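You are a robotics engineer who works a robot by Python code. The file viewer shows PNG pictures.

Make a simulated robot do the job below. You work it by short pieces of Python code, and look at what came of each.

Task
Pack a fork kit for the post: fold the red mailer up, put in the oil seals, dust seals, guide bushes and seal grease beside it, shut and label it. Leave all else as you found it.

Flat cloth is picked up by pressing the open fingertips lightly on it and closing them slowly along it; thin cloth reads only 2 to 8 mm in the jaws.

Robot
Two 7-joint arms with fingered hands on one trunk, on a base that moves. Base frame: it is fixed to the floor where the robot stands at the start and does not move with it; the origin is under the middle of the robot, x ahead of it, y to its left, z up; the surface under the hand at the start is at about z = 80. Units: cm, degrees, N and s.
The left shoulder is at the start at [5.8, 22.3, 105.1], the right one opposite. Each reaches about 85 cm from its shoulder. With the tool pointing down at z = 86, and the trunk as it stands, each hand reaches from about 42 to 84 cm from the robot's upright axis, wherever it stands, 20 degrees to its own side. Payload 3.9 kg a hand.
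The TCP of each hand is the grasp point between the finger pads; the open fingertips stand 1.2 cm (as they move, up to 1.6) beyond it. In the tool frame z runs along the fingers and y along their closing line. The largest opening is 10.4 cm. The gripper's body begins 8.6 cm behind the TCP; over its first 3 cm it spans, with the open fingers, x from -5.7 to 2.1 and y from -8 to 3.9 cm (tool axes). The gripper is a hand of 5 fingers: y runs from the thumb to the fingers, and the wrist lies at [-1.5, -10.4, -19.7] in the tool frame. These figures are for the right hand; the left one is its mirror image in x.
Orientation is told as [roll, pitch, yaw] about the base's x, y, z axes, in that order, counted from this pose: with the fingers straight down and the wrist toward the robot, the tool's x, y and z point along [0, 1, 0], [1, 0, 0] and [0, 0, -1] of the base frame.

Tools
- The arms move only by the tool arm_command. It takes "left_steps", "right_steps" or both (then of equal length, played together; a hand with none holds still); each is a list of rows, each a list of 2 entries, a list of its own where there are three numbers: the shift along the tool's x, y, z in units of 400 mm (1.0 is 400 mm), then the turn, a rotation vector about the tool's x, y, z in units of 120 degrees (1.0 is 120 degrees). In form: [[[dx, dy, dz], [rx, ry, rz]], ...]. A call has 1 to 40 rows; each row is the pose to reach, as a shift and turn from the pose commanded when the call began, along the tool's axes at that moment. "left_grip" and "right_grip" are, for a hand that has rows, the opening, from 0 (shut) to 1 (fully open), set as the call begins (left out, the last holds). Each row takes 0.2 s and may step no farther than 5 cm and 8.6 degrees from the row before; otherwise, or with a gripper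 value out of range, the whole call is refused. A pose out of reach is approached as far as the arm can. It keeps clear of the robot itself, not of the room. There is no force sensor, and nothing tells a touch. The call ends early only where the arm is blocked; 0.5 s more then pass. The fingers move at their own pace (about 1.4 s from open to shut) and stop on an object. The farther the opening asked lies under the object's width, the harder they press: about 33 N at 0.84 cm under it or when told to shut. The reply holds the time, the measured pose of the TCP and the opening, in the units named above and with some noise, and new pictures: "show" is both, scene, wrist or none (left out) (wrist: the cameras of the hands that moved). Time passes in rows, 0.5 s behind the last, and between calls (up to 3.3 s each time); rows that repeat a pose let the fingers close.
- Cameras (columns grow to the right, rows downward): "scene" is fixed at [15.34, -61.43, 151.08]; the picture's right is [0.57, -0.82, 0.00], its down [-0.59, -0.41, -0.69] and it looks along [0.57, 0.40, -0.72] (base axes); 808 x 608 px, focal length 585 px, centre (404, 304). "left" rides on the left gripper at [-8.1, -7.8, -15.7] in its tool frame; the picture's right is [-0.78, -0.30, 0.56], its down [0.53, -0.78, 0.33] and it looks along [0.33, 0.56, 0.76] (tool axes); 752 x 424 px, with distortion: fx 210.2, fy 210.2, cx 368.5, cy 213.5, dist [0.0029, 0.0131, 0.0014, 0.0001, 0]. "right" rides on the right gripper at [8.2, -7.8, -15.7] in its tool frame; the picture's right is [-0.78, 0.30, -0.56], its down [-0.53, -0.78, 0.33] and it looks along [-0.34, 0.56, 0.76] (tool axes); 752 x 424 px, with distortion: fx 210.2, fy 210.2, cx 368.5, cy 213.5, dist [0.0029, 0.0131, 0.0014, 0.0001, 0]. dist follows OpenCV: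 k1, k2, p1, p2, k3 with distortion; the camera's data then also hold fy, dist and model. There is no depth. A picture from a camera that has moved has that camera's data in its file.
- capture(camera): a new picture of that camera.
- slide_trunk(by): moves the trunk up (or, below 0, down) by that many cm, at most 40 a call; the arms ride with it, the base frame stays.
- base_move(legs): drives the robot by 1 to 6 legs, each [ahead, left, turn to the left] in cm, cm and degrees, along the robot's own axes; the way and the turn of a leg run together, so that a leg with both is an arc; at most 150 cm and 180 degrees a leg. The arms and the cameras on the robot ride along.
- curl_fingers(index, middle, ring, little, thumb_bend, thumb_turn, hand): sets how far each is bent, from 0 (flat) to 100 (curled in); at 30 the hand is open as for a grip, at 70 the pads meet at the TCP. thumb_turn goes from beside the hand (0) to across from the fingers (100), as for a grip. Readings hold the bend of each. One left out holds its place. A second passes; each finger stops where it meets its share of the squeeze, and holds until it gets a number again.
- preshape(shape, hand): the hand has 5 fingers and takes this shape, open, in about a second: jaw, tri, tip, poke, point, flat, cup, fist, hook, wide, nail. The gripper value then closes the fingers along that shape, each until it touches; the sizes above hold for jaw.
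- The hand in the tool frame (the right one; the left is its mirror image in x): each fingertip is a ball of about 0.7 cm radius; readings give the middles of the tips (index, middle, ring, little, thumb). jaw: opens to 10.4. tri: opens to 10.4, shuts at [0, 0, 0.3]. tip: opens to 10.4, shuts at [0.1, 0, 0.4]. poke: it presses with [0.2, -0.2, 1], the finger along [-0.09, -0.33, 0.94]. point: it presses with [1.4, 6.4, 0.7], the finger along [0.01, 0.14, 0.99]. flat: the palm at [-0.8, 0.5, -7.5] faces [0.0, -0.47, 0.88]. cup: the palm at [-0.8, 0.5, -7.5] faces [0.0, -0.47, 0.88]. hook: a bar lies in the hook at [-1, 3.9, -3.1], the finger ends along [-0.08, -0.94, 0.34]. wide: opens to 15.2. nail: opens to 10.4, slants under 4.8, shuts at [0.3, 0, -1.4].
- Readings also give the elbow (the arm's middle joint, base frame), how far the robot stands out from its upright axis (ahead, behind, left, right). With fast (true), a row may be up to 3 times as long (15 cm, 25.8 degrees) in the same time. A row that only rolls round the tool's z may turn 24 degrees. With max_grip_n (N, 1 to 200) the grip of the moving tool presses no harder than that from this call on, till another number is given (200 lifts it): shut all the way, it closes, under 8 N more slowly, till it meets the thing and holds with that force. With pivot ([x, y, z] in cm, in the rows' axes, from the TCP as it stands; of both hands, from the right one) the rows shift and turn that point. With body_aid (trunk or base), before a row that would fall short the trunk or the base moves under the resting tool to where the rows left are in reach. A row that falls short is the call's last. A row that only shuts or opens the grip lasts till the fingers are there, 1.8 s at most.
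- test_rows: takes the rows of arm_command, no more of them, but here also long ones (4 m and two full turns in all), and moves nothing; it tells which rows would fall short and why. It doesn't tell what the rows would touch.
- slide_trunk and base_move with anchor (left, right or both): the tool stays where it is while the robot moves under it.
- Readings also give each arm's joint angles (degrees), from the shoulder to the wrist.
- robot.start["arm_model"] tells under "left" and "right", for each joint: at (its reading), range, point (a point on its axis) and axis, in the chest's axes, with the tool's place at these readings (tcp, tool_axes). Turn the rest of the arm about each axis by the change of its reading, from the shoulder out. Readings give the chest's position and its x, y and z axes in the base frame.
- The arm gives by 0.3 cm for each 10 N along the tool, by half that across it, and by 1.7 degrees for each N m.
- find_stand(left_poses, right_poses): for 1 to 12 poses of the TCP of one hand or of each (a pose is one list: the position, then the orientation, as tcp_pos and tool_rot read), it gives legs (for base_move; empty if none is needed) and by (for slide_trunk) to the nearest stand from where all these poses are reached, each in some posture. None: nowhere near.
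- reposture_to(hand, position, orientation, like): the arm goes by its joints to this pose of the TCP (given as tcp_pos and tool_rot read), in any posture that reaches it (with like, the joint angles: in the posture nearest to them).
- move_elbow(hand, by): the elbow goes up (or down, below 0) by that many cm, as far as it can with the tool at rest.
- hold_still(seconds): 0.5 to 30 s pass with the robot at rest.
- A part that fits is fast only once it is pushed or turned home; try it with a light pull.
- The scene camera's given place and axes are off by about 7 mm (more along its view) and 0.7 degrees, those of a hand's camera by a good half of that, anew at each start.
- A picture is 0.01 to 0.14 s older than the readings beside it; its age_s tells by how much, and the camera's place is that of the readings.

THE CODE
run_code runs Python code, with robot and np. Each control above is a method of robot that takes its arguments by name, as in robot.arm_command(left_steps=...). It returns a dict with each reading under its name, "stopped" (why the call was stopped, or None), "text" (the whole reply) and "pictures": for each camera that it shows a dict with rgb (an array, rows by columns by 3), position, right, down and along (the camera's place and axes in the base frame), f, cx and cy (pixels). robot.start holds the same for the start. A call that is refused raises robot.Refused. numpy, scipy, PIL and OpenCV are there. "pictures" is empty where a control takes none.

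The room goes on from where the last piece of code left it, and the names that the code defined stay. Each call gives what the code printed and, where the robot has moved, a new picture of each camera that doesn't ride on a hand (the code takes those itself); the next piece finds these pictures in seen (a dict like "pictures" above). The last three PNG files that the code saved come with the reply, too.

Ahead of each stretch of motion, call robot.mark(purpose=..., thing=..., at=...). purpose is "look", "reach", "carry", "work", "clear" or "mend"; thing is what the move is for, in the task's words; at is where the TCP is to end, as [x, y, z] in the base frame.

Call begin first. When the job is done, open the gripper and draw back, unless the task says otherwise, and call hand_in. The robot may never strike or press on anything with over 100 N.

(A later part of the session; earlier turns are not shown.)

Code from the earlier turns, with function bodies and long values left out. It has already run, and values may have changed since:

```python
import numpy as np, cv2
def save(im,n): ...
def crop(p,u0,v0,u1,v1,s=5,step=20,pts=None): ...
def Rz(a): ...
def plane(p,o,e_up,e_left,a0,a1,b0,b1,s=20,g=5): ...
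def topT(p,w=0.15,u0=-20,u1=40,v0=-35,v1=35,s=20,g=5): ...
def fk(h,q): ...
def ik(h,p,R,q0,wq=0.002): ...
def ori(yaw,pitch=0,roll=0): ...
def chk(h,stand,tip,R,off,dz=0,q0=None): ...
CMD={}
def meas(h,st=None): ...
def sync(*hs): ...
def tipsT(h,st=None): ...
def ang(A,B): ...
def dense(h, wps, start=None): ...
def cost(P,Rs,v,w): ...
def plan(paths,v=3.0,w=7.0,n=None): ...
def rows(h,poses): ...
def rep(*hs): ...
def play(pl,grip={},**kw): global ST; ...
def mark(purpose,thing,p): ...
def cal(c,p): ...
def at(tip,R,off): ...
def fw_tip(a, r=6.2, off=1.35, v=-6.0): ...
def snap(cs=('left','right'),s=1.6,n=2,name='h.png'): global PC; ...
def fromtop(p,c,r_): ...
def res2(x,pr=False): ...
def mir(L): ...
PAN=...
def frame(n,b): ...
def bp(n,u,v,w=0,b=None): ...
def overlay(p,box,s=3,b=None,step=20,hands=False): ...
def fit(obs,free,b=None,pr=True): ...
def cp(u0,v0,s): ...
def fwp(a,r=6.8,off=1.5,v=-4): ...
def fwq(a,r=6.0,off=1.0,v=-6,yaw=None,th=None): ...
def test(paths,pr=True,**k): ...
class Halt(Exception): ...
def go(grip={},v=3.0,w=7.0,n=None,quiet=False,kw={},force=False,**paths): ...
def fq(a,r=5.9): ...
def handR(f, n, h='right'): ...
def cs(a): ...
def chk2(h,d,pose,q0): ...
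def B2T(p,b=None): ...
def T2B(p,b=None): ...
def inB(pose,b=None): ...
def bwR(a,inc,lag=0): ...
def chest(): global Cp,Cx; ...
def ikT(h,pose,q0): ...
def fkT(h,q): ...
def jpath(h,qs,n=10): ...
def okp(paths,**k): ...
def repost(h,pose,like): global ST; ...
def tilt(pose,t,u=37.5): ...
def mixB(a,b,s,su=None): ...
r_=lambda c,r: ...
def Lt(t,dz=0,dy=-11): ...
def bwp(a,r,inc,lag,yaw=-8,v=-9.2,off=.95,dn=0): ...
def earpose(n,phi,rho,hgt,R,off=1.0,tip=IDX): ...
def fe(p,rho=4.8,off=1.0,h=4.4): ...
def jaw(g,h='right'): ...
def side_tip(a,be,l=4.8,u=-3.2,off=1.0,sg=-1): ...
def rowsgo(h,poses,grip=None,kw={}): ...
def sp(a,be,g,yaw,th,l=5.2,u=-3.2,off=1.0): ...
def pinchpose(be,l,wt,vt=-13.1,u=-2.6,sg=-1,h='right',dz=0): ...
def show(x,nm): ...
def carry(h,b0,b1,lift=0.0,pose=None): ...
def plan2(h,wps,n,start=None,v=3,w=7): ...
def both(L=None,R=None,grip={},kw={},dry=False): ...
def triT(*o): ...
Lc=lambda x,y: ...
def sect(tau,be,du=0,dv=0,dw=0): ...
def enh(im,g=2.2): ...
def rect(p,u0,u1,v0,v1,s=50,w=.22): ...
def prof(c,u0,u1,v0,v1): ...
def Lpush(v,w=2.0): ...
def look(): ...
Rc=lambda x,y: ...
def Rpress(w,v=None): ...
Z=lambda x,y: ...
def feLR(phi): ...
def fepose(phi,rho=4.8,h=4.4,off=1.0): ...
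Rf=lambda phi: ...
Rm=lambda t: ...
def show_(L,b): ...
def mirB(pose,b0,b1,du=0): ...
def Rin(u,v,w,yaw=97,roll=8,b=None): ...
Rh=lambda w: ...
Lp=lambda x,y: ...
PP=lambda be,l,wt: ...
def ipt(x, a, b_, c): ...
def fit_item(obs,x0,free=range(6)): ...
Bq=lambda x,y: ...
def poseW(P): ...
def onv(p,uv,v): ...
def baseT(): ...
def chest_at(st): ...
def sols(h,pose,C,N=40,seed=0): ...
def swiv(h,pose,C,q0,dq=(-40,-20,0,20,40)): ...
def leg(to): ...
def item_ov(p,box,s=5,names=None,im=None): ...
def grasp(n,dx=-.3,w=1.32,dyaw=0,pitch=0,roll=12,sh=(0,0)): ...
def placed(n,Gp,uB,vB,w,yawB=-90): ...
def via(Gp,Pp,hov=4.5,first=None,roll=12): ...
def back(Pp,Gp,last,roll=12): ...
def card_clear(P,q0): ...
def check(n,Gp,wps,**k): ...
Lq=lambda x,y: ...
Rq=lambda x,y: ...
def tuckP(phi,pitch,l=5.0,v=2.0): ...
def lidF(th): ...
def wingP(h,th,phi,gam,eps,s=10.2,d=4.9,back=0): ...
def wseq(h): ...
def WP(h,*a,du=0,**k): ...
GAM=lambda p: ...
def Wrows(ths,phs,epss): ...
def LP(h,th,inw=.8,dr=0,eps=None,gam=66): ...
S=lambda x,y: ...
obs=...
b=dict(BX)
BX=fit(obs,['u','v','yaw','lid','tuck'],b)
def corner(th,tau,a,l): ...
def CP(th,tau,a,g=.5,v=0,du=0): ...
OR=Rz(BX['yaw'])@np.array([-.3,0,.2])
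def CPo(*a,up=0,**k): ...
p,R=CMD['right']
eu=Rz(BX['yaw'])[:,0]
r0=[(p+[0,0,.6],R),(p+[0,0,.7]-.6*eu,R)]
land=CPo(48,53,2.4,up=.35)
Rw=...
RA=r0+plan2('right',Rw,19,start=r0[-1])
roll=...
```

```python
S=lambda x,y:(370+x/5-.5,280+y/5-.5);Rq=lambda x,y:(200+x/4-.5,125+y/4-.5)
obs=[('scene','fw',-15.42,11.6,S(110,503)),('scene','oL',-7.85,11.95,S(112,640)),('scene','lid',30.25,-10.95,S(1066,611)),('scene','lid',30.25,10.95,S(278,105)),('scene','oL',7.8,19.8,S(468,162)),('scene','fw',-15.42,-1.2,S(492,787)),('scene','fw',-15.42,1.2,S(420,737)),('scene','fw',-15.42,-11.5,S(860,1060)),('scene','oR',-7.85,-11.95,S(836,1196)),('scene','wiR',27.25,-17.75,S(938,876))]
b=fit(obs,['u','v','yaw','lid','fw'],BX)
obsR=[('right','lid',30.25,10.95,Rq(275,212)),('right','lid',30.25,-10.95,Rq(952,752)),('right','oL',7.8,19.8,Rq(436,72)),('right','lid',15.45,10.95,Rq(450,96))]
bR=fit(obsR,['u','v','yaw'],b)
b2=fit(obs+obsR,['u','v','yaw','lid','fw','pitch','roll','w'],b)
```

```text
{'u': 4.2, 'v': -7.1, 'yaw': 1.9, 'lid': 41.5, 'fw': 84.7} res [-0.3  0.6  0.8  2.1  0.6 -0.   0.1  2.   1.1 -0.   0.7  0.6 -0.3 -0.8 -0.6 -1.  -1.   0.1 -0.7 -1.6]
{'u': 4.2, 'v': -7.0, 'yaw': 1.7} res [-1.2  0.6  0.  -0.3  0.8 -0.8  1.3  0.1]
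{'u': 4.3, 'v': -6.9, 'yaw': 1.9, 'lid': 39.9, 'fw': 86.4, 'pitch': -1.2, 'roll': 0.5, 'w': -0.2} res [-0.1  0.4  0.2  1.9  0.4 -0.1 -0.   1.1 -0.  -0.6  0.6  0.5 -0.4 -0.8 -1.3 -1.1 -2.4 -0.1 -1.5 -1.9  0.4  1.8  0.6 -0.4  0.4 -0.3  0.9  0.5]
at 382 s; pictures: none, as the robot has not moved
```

```python
BX=b;BX.update(u=4.2,v=-7.05,yaw=1.85,tuck=53)
OR=np.array([-.05,-.1,.17])
land=CPo(47,53,2.4,up=.1)
p,R=CMD['left'];eu=Rz(BX['yaw'])[:,0]
l0=[(p+[0,0,.15],R),(p+[0,0,.25]-.4*eu,R)]
LA=l0+plan2('left',[(p+[0,0,.6]-5*eu,R),(p+[-8,6,2],ori(70,0,-76))],7,start=l0[-1])
RA=plan2('right',[land],3)
mark('reach','tuck flap',land[0])
both(LA,RA,grip={'left':.3},kw=dict(max_grip_n=200))
snap(n=6)
save(overlay(PC['scene'],(370,280,630,530),4),'o.png')
```

```text
left tcp [-7.49 10.23 13.86] rpy [-76.    0.1  69.8] err [0.04 0.21 0.09] 0.2 open 3.2 q [ 16  35 -59 134 -47 -87 154] elbow [-42.  34.  10.]
right tcp [ 0.71 -7.19 18.83] rpy [-0.2 13.6  2.1] err [ 0.03  0.07 -0.1 ] 0.5 open 5.28 q [  82   22  -70   98   59 -100   70] elbow [-13. -37.  32.]
at 385 s; pictures: scene, h.png, o.png
```

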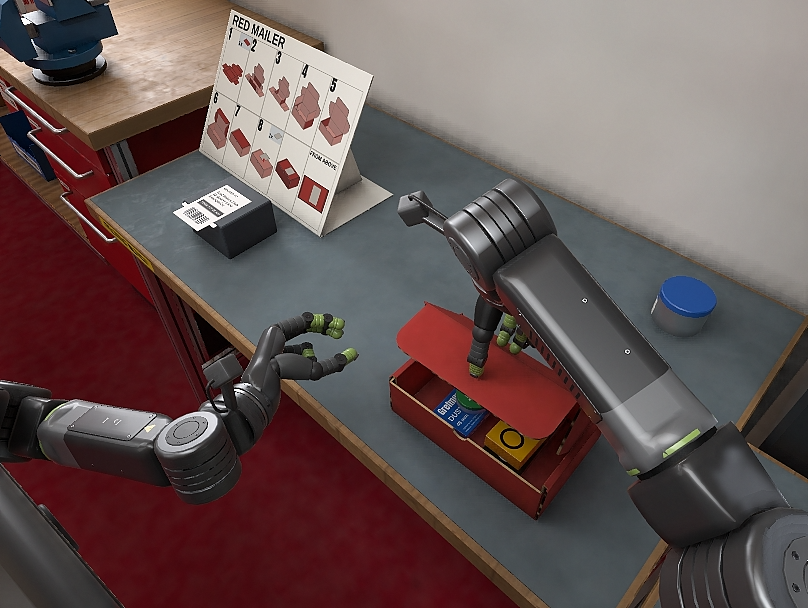

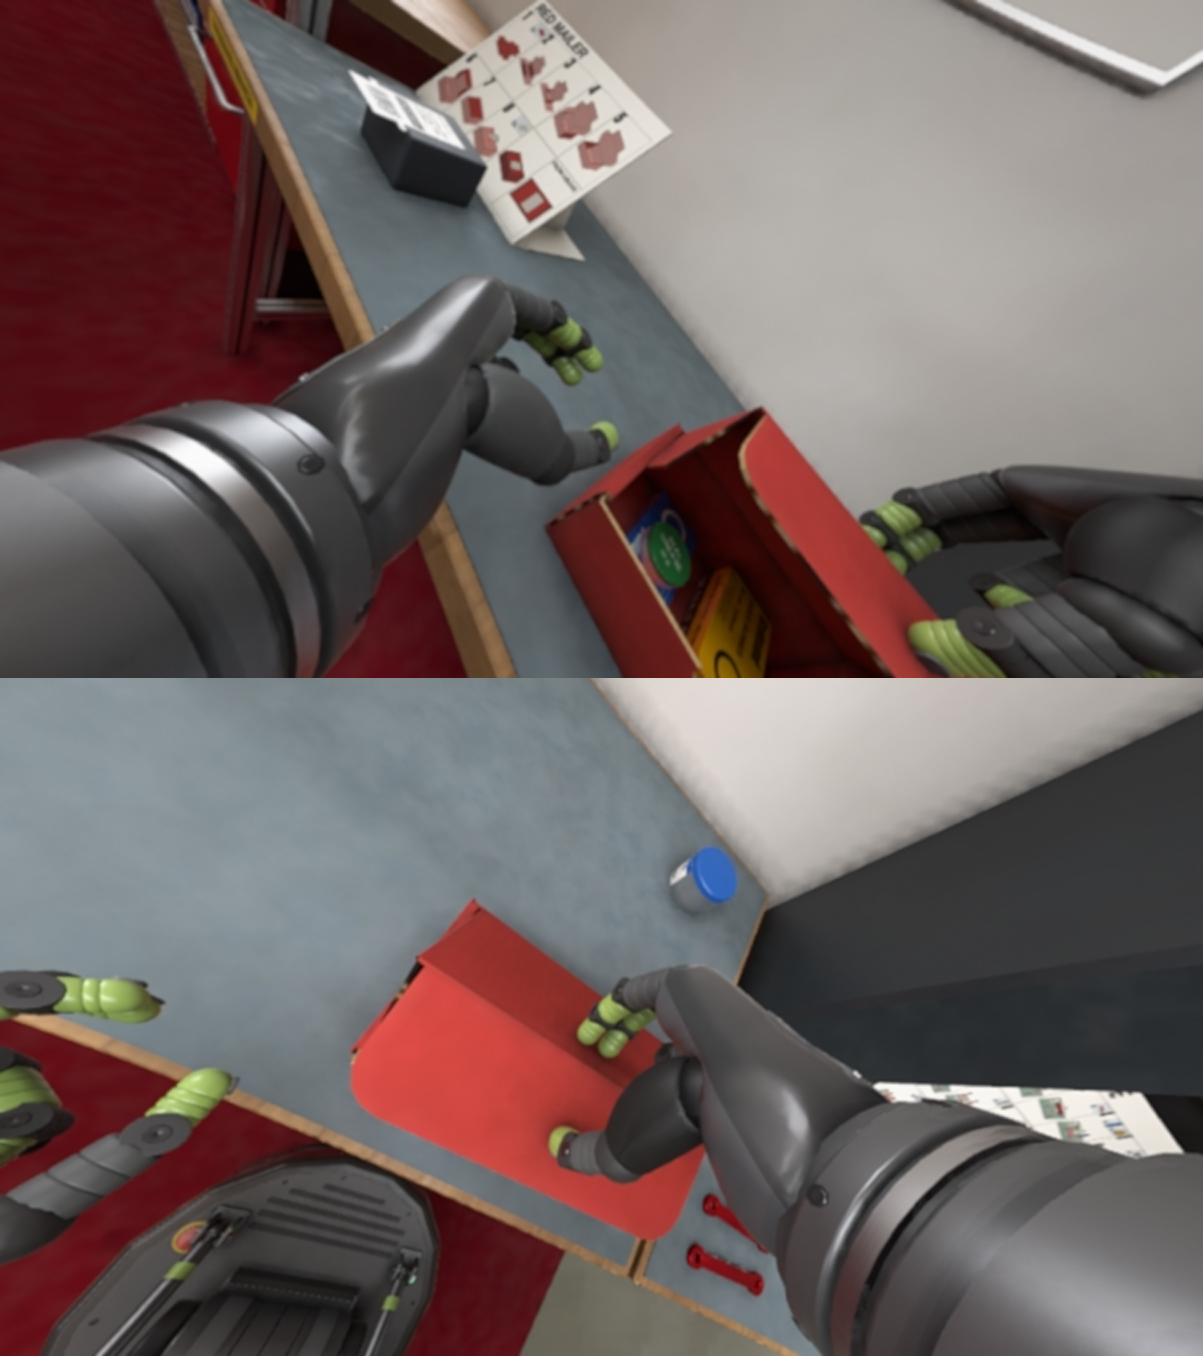

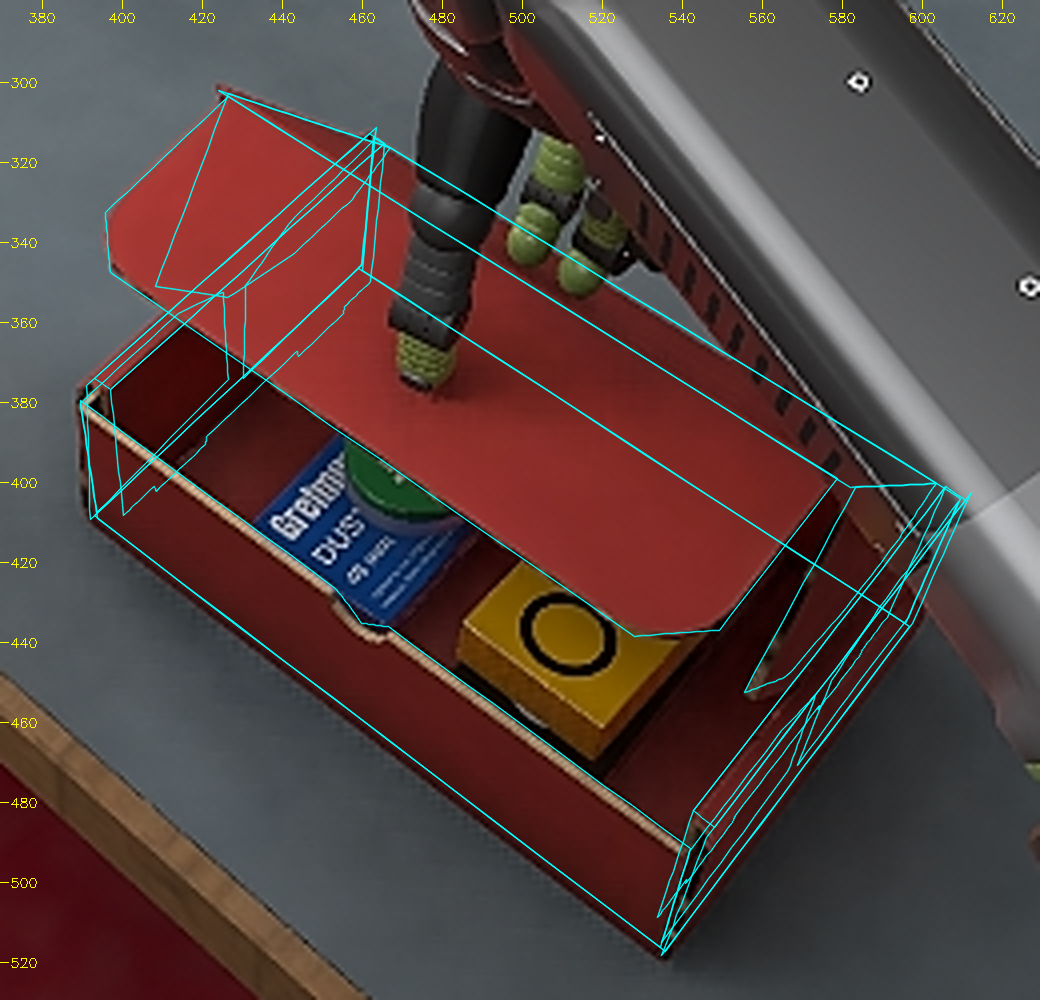

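```python
roll=[CPo(*x) for x in [(45,57,2.4),(42.5,63,2.5),(40,70,2.6),(38,78,2.7),(36,86,2.9),(35,94,3.1),(34,101,3.3)]]
mark('work','tuck flap',roll[-1][0])
both(None,roll)
snap(n=6)
print(np.array([T2B(p) for p in tipsT('right')]).round(2)[[0,1,4]],CP(34,101,3.3)[1:])
b=dict(BX);b.update(lid=90-34-1.5,tuck=101)
save(overlay(PC['scene'],(370,300,630,530),4,b),'o.png')
save(overlay(PC['left'],(320,230,560,424),5,b),'o2.png')
```

```text
right tcp [-0.75 -7.2  14.15] rpy [  0.1 -26.5   1.9] err [-0.26  0.1   0.12] 0.6 open 5.26 q [ 73  27 -91 123   7 -98  93] elbow [-15. -39.  27.]
[[-1.82  0.9  15.31]
 [-1.82 -0.89 15.27]
 [-7.83 -0.01 12.23]] (4.876121656567903, np.float64(-27.077973752371943), array([-7.56,  0.  ,  9.86]), array([-7.53,  0.  , 12.1 ]))
at 387 s; pictures: scene, h.png, o.png, o2.png
```

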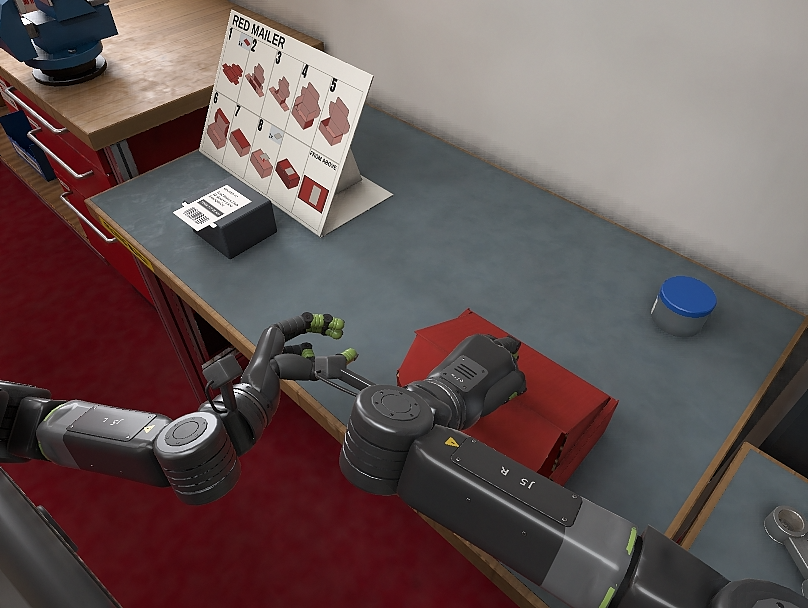

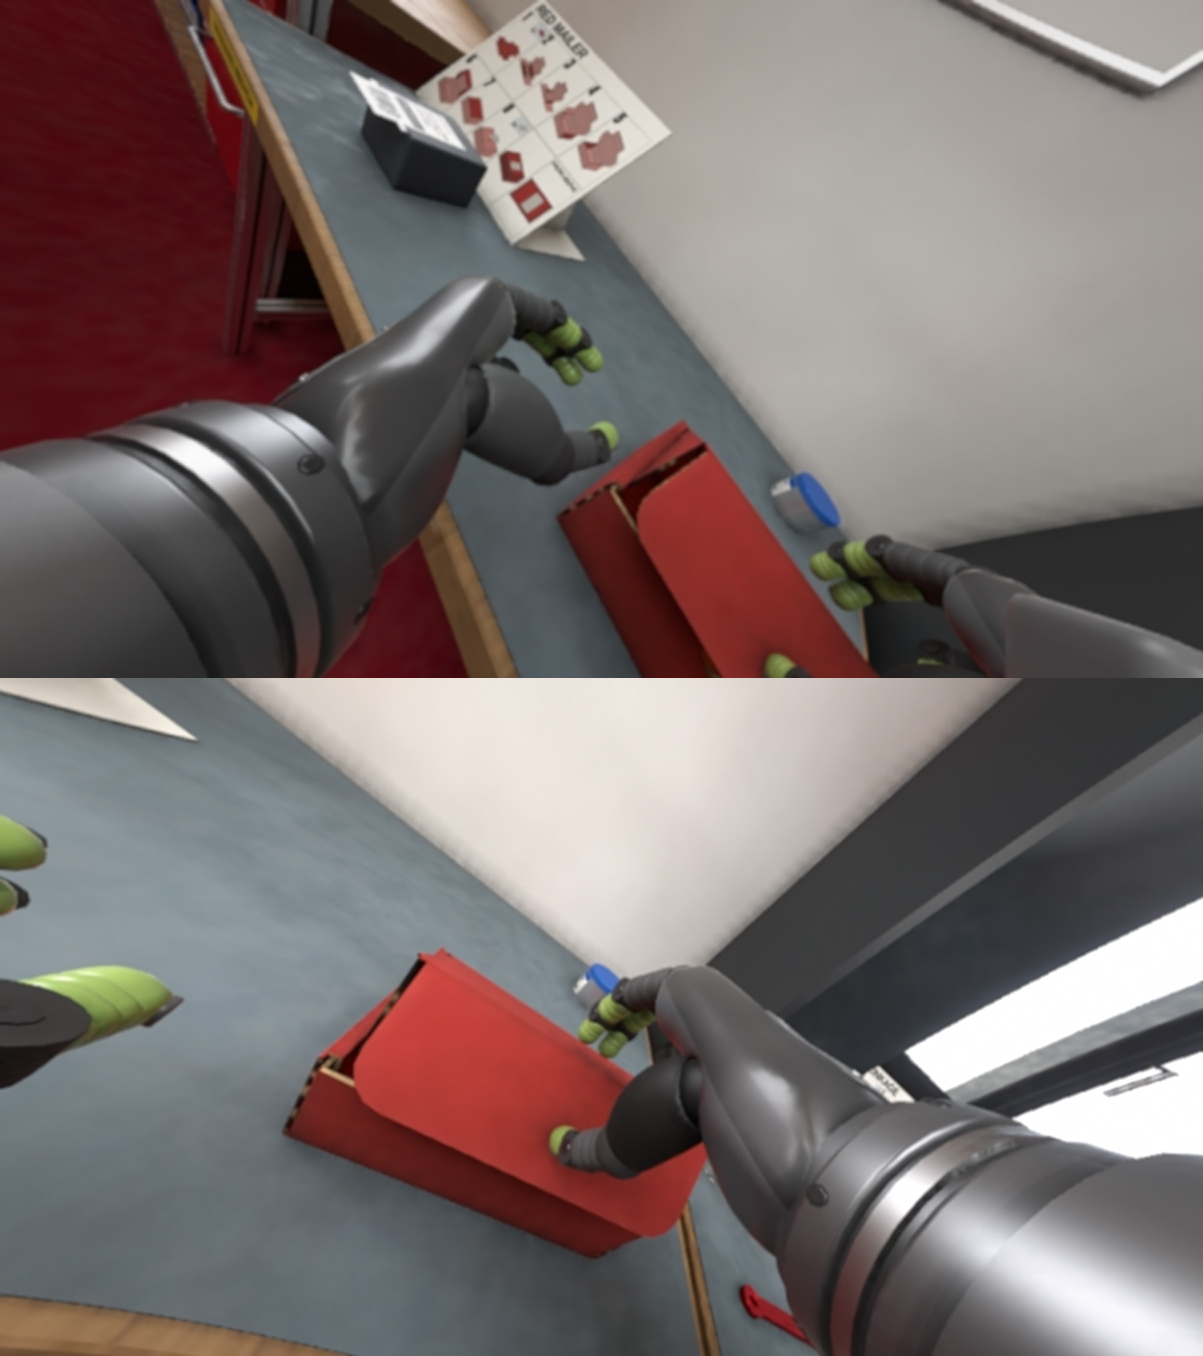

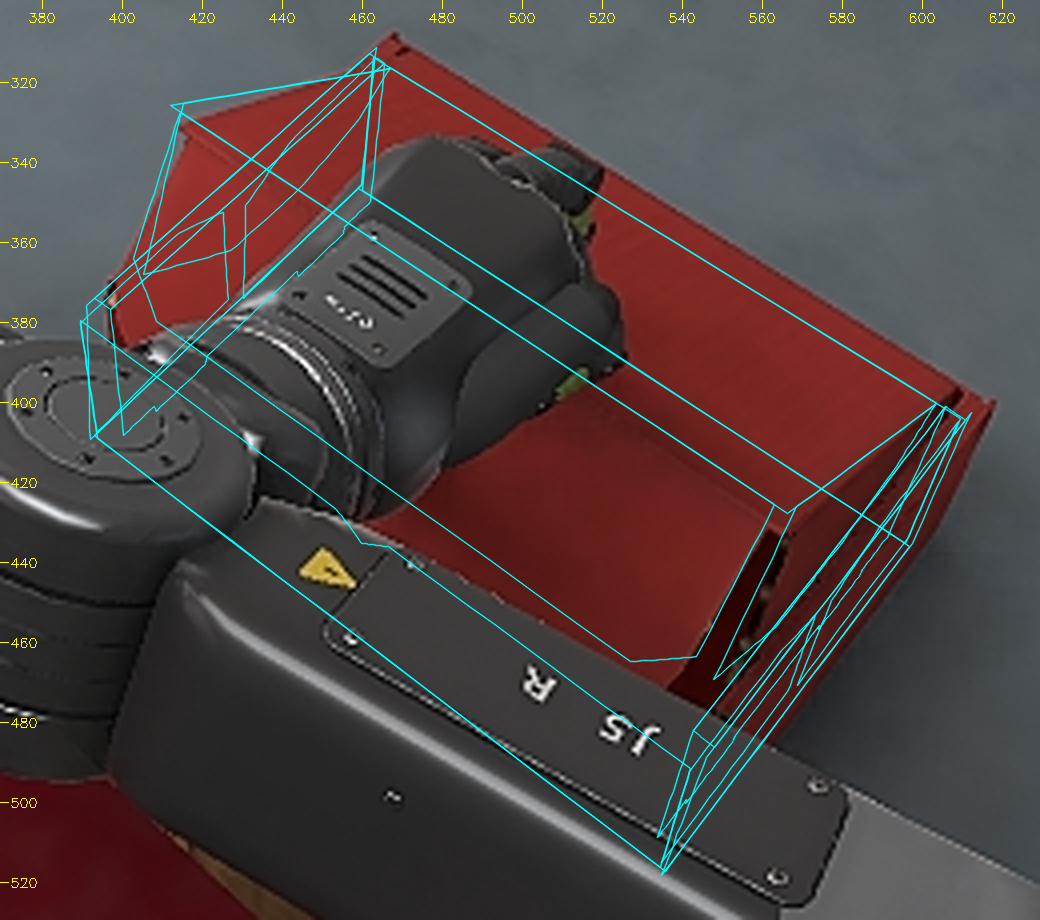

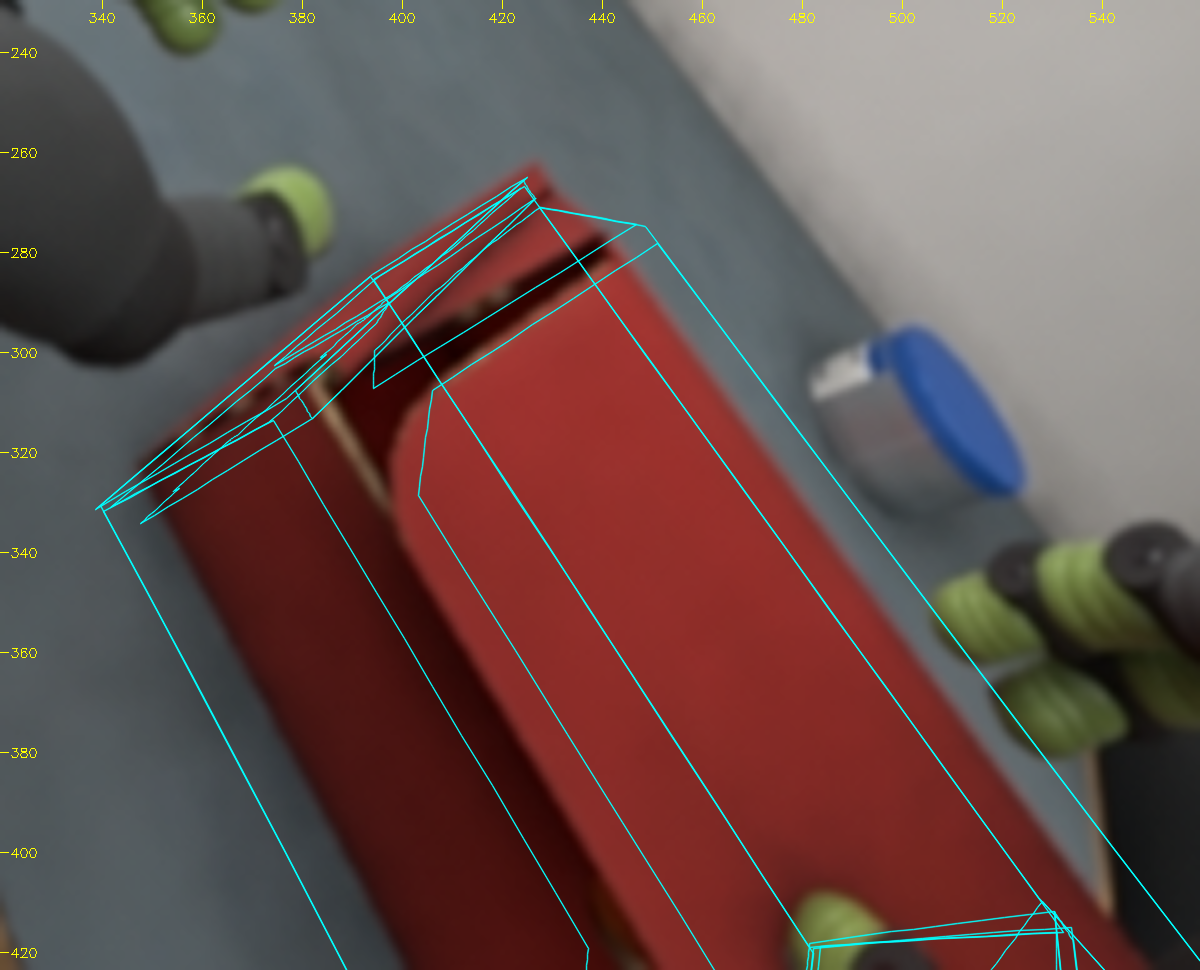

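```python
print(BX)
rep()
```

```text
{'fw': np.float64(84.69834167944339), 'bw': 91.5, 'lid': np.float64(41.511591519208444), 'tuck': 53, 'feL': 90, 'beL': 90, 'wiL': 90, 'oL': 90, 'sL': 92, 'iL': 86, 'feR': 90, 'beR': 90, 'wiR': 90, 'oR': 90, 'sR': 85, 'iR': 95, 'u': 4.2, 'v': -7.05, 'w': 0, 'yaw': 1.85, 'pitch': 0, 'roll': 0}
left tcp [-7.54 10.15 13.88] rpy [-76.1   0.   69.8] err [-0.02  0.13  0.11] 0.2 open 3.2 q [ 16  35 -59 134 -47 -87 154] elbow [-42.  34.  10.]
right tcp [-0.75 -7.2  14.15] rpy [  0.1 -26.5   1.9] err [-0.26  0.1   0.12] 0.6 open 5.26 q [ 73  27 -91 123   7 -98  93] elbow [-15. -39.  27.]
at 387 s; pictures: none, as the robot has not moved
```

```python
snap(n=3)
save(crop(PC['scene'],330,240,680,560,3,20),'s.png')
save(PC['scene']['rgb'],'full.png')
print(OR, jaw(.5), jaw(.3), jaw(0))
```

```text
[-0.05 -0.1   0.17] [[ 0.6   3.25  0.38]
 [-1.1   3.3   0.4 ]
 [ 0.   -3.38  0.25]] [[ 0.6   2.21  0.38]
 [-1.1   2.26  0.4 ]
 [ 0.   -2.35  0.25]] [[ 0.6   0.65  0.38]
 [-1.1   0.7   0.4 ]
 [ 0.   -0.8   0.25]]
at 387 s; pictures: h.png, s.png, full.png
```

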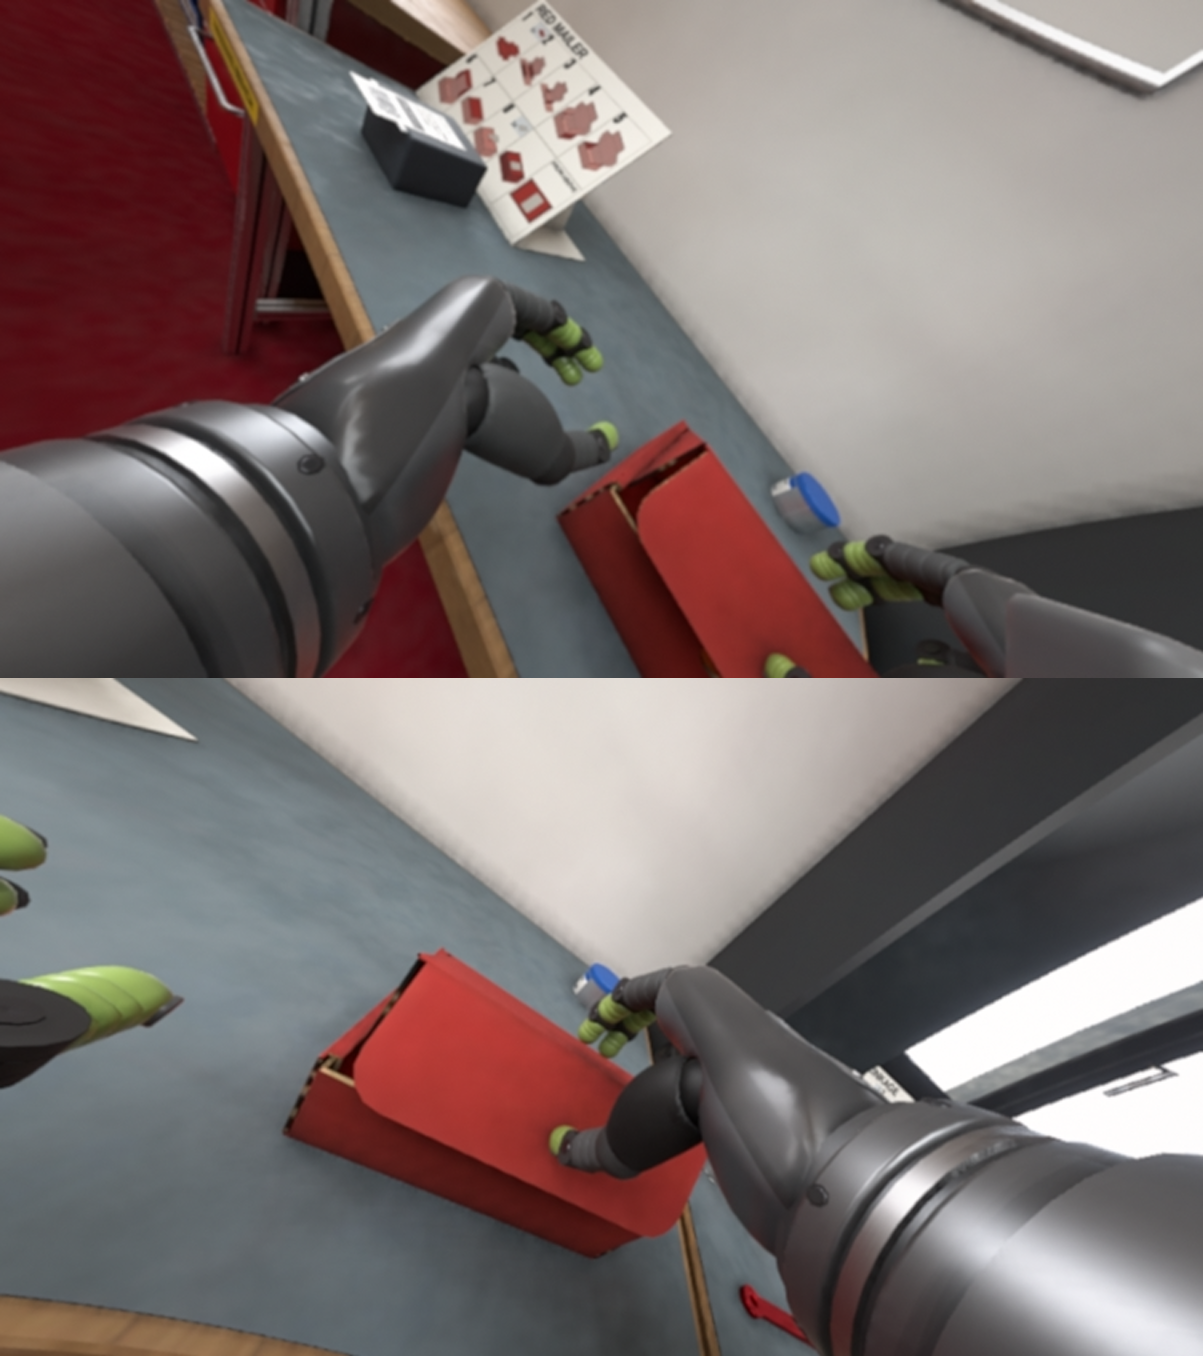

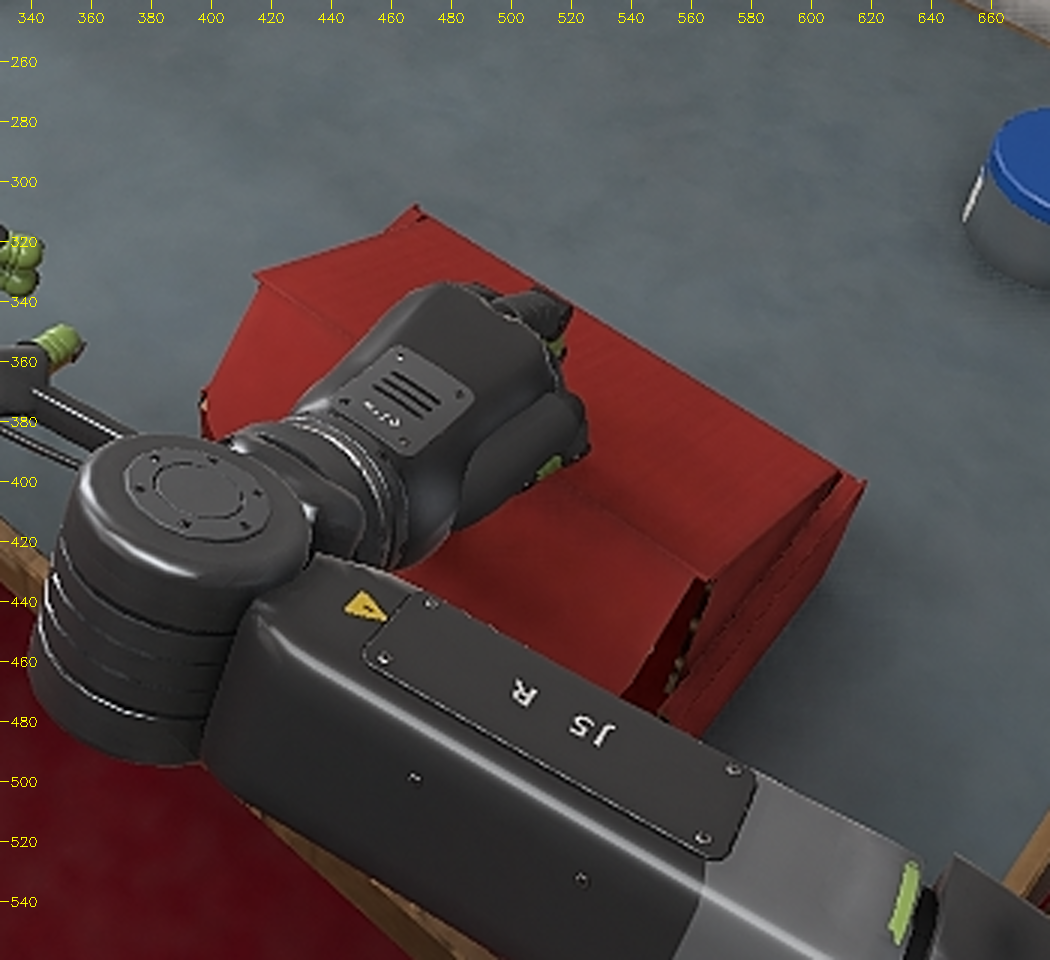

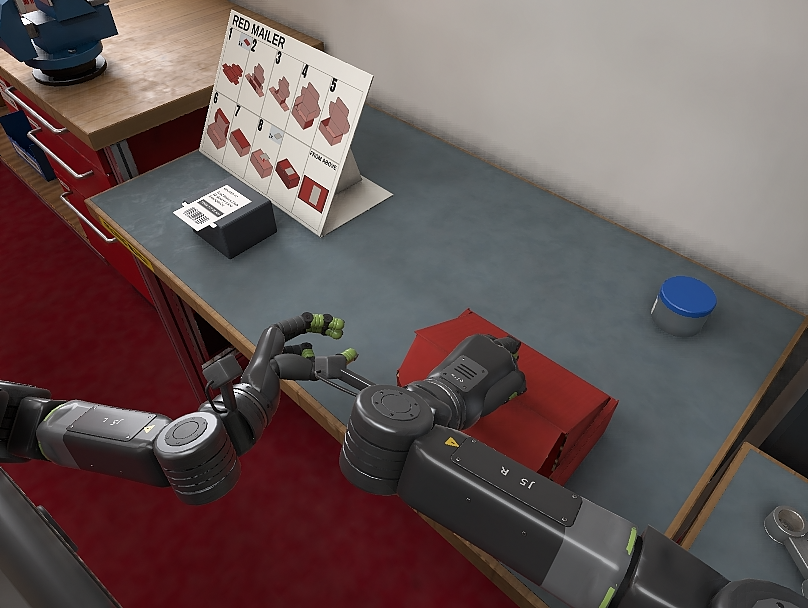

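```python
for n in PAN: print(n,PAN[n])
save(crop(PC['left'],330,250,560,424,5,20),'l.png')
save(crop(PC['right'],165,155,460,375,4,20),'r.png')
```

```text
base (None, None, None, [(-7.65, -11.95), (7.65, -11.95), (7.65, 11.95), (-7.65, 11.95)])
fw ('base', (-7.65, 0), (0, 1, 0), [(-7.65, -11.78), (-15.42, -11.78), (-15.42, -1), (-14.4, 0), (-15.42, 1), (-15.42, 11.78), (-7.65, 11.78)])
bw ('base', (7.65, 0), (0, -1, 0), [(7.65, -11.78), (15.45, -11.78), (15.45, 11.78), (7.65, 11.78)])
lid ('bw', (15.45, 0), (0, -1, 0), [(15.45, -10.95), (30.35, -10.95), (30.35, 10.95), (15.45, 10.95)])
tuck ('lid', (30.35, 0), (0, -1, 0), [(30.35, -10.55), (36, -10.55), (37.5, -9), (37.5, 9), (36, 10.55), (30.35, 10.55)])
feL ('fw', (0, 11.78), (1, 0, 0), [(-8.05, 11.78), (-8.05, 19), (-13.65, 19), (-14.95, 16.7), (-15.25, 11.78)])
beL ('bw', (0, 11.78), (1, 0, 0), [(8.05, 11.78), (8.05, 19), (13.65, 19), (14.95, 16.7), (15.25, 11.78)])
wiL ('lid', (0, 10.95), (1, 0, 0), [(15.6, 10.95), (16.3, 13.2), (18.5, 15.7), (21.7, 17.75), (27.25, 17.75), (29.6, 10.95)])
oL ('base', (0, 11.95), (1, 0, 0), [(-7.85, 11.95), (-7.85, 19.85), (7.8, 19.85), (7.8, 11.95)])
sL ('oL', (0, 19.85), (1, 0, 0), [(-7.45, 19.85), (-7.45, 20.55), (7.4, 20.55), (7.4, 19.85)])
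iL ('sL', (0, 20.55), (1, 0, 0), [(-7.45, 20.55), (-7.15, 28), (-5.5, 28), (-5.4, 28.4), (-2.7, 28.4), (-2.6, 28), (2.6, 28), (2.7, 28.4), (5.4, 28.4), (5.5, 28), (7.1, 28), (7.4, 20.55)])
feR ('fw', (0, -11.78), (-1, 0, 0), [(-8.05, -11.78), (-8.05, -19), (-13.65, -19), (-14.95, -16.7), (-15.25, -11.78)])
beR ('bw', (0, -11.78), (-1, 0, 0), [(8.05, -11.78), (8.05, -19), (13.65, -19), (14.95, -16.7), (15.25, -11.78)])
wiR ('lid', (0, -10.95), (-1, 0, 0), [(15.6, -10.95), (16.3, -13.2), (18.5, -15.7), (21.7, -17.75), (27.25, -17.75), (29.6, -10.95)])
oR ('base', (0, -11.95), (-1, 0, 0), [(-7.85, -11.95), (-7.85, -19.85), (7.8, -19.85), (7.8, -11.95)])
sR ('oR', (0, -19.85), (-1, 0, 0), [(-7.45, -19.85), (-7.45, -20.55), (7.4, -20.55), (7.4, -19.85)])
iR ('sR', (0, -20.55), (-1, 0, 0), [(-7.45, -20.55), (-7.15, -28), (-5.5, -28), (-5.4, -28.4), (-2.7, -28.4), (-2.6, -28), (2.6, -28), (2.7, -28.4), (5.4, -28.4), (5.5, -28), (7.1, -28), (7.4, -20.55)])
at 387 s; pictures: l.png, r.png
```

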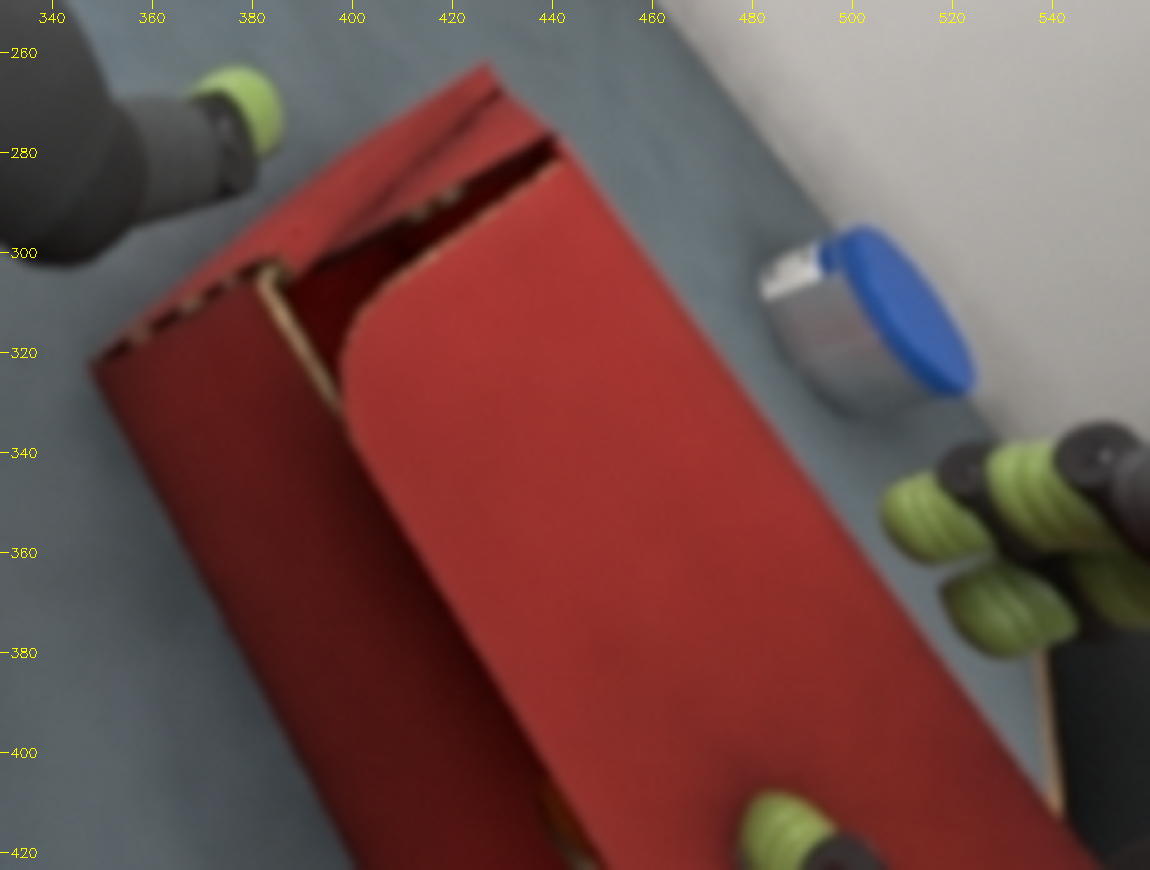

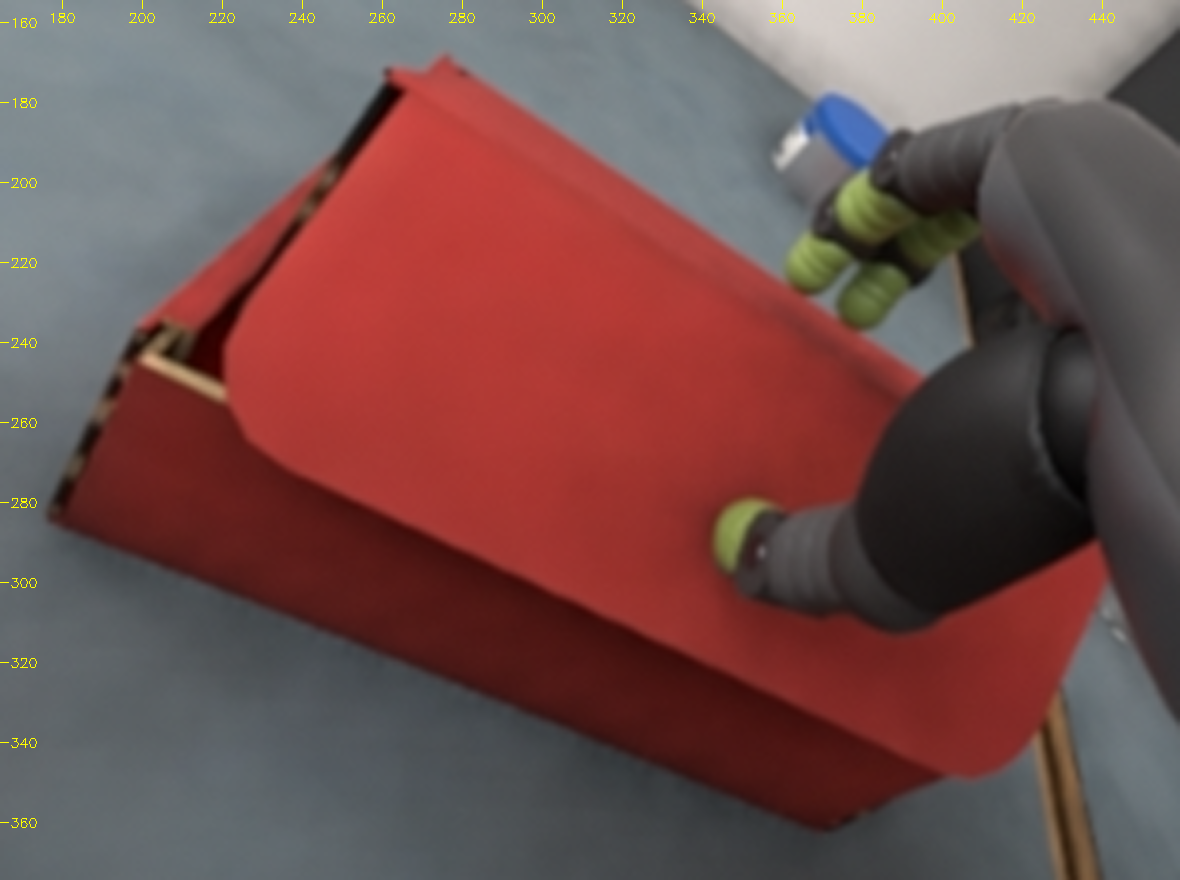

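```python
def cp(o,s,x,y): return (o[0]+x/s-.5,o[1]+y/s-.5)
obs=[('scene','oL',7.8,19.8,cp((370,300),4,396,35)),('scene','oR',7.8,-19.8,cp((370,300),4,995,402)),('scene','lid',30.25,10.95,cp((370,300),4,180,124)),('scene','lid',30.25,-10.95,cp((370,300),4,790,530))]
b=fit(obs,['u','v','yaw','lid'])
print('theta',90-(b['bw']-90+b['lid']))
obs2=obs+[('right','base',-7.8,12.1,cp((165,155),4,48,520)),('right','base',-7.8,-12.1,cp((165,155),4,828,830)),('right','lid',30.35,10.95,cp((165,155),4,390,68)),('right','oL',-7.85,19.85,cp((165,155),4,136,329)),
 ('left','base',-7.8,12.1,cp((330,250),5,88,368)),('left','lid',30.35,10.95,cp((330,250),5,553,132)),('left','oL',7.8,19.85,cp((330,250),5,487,62))]
b2=fit(obs2,['u','v','yaw','lid'])
b['tuck']=80
print('theta',90-(b2['bw']-90+b2['lid']))
b2['tuck']=80
save(overlay(PC['right'],(165,155,460,375),4,b2),'r.png')
save(overlay(PC['left'],(330,250,560,424),5,b2),'l.png')
save(overlay(PC['scene'],(370,290,640,510),4,b2),'s.png')
```

```text
{'u': 5.1, 'v': -7.2, 'yaw': 1.5, 'lid': 59.2} res [ 0.3  0.5 -1.3 -0.4  0.6 -0.1  0.   0.3]
theta 29.275040497106225
{'u': 5.6, 'v': -7.1, 'yaw': 1.6, 'lid': 60.6} res [ 1.5 -1.7 -0.4 -3.4  1.4 -0.2  0.1 -0.7 -2.1  0.5 -0.9  1.2 -0.8 -0.3  2.7 -0.6 -1.6  1.2 -0.2  2.7  1.1  0.9]
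theta 27.88339256623359
at 387 s; pictures: r.png, l.png, s.png
```

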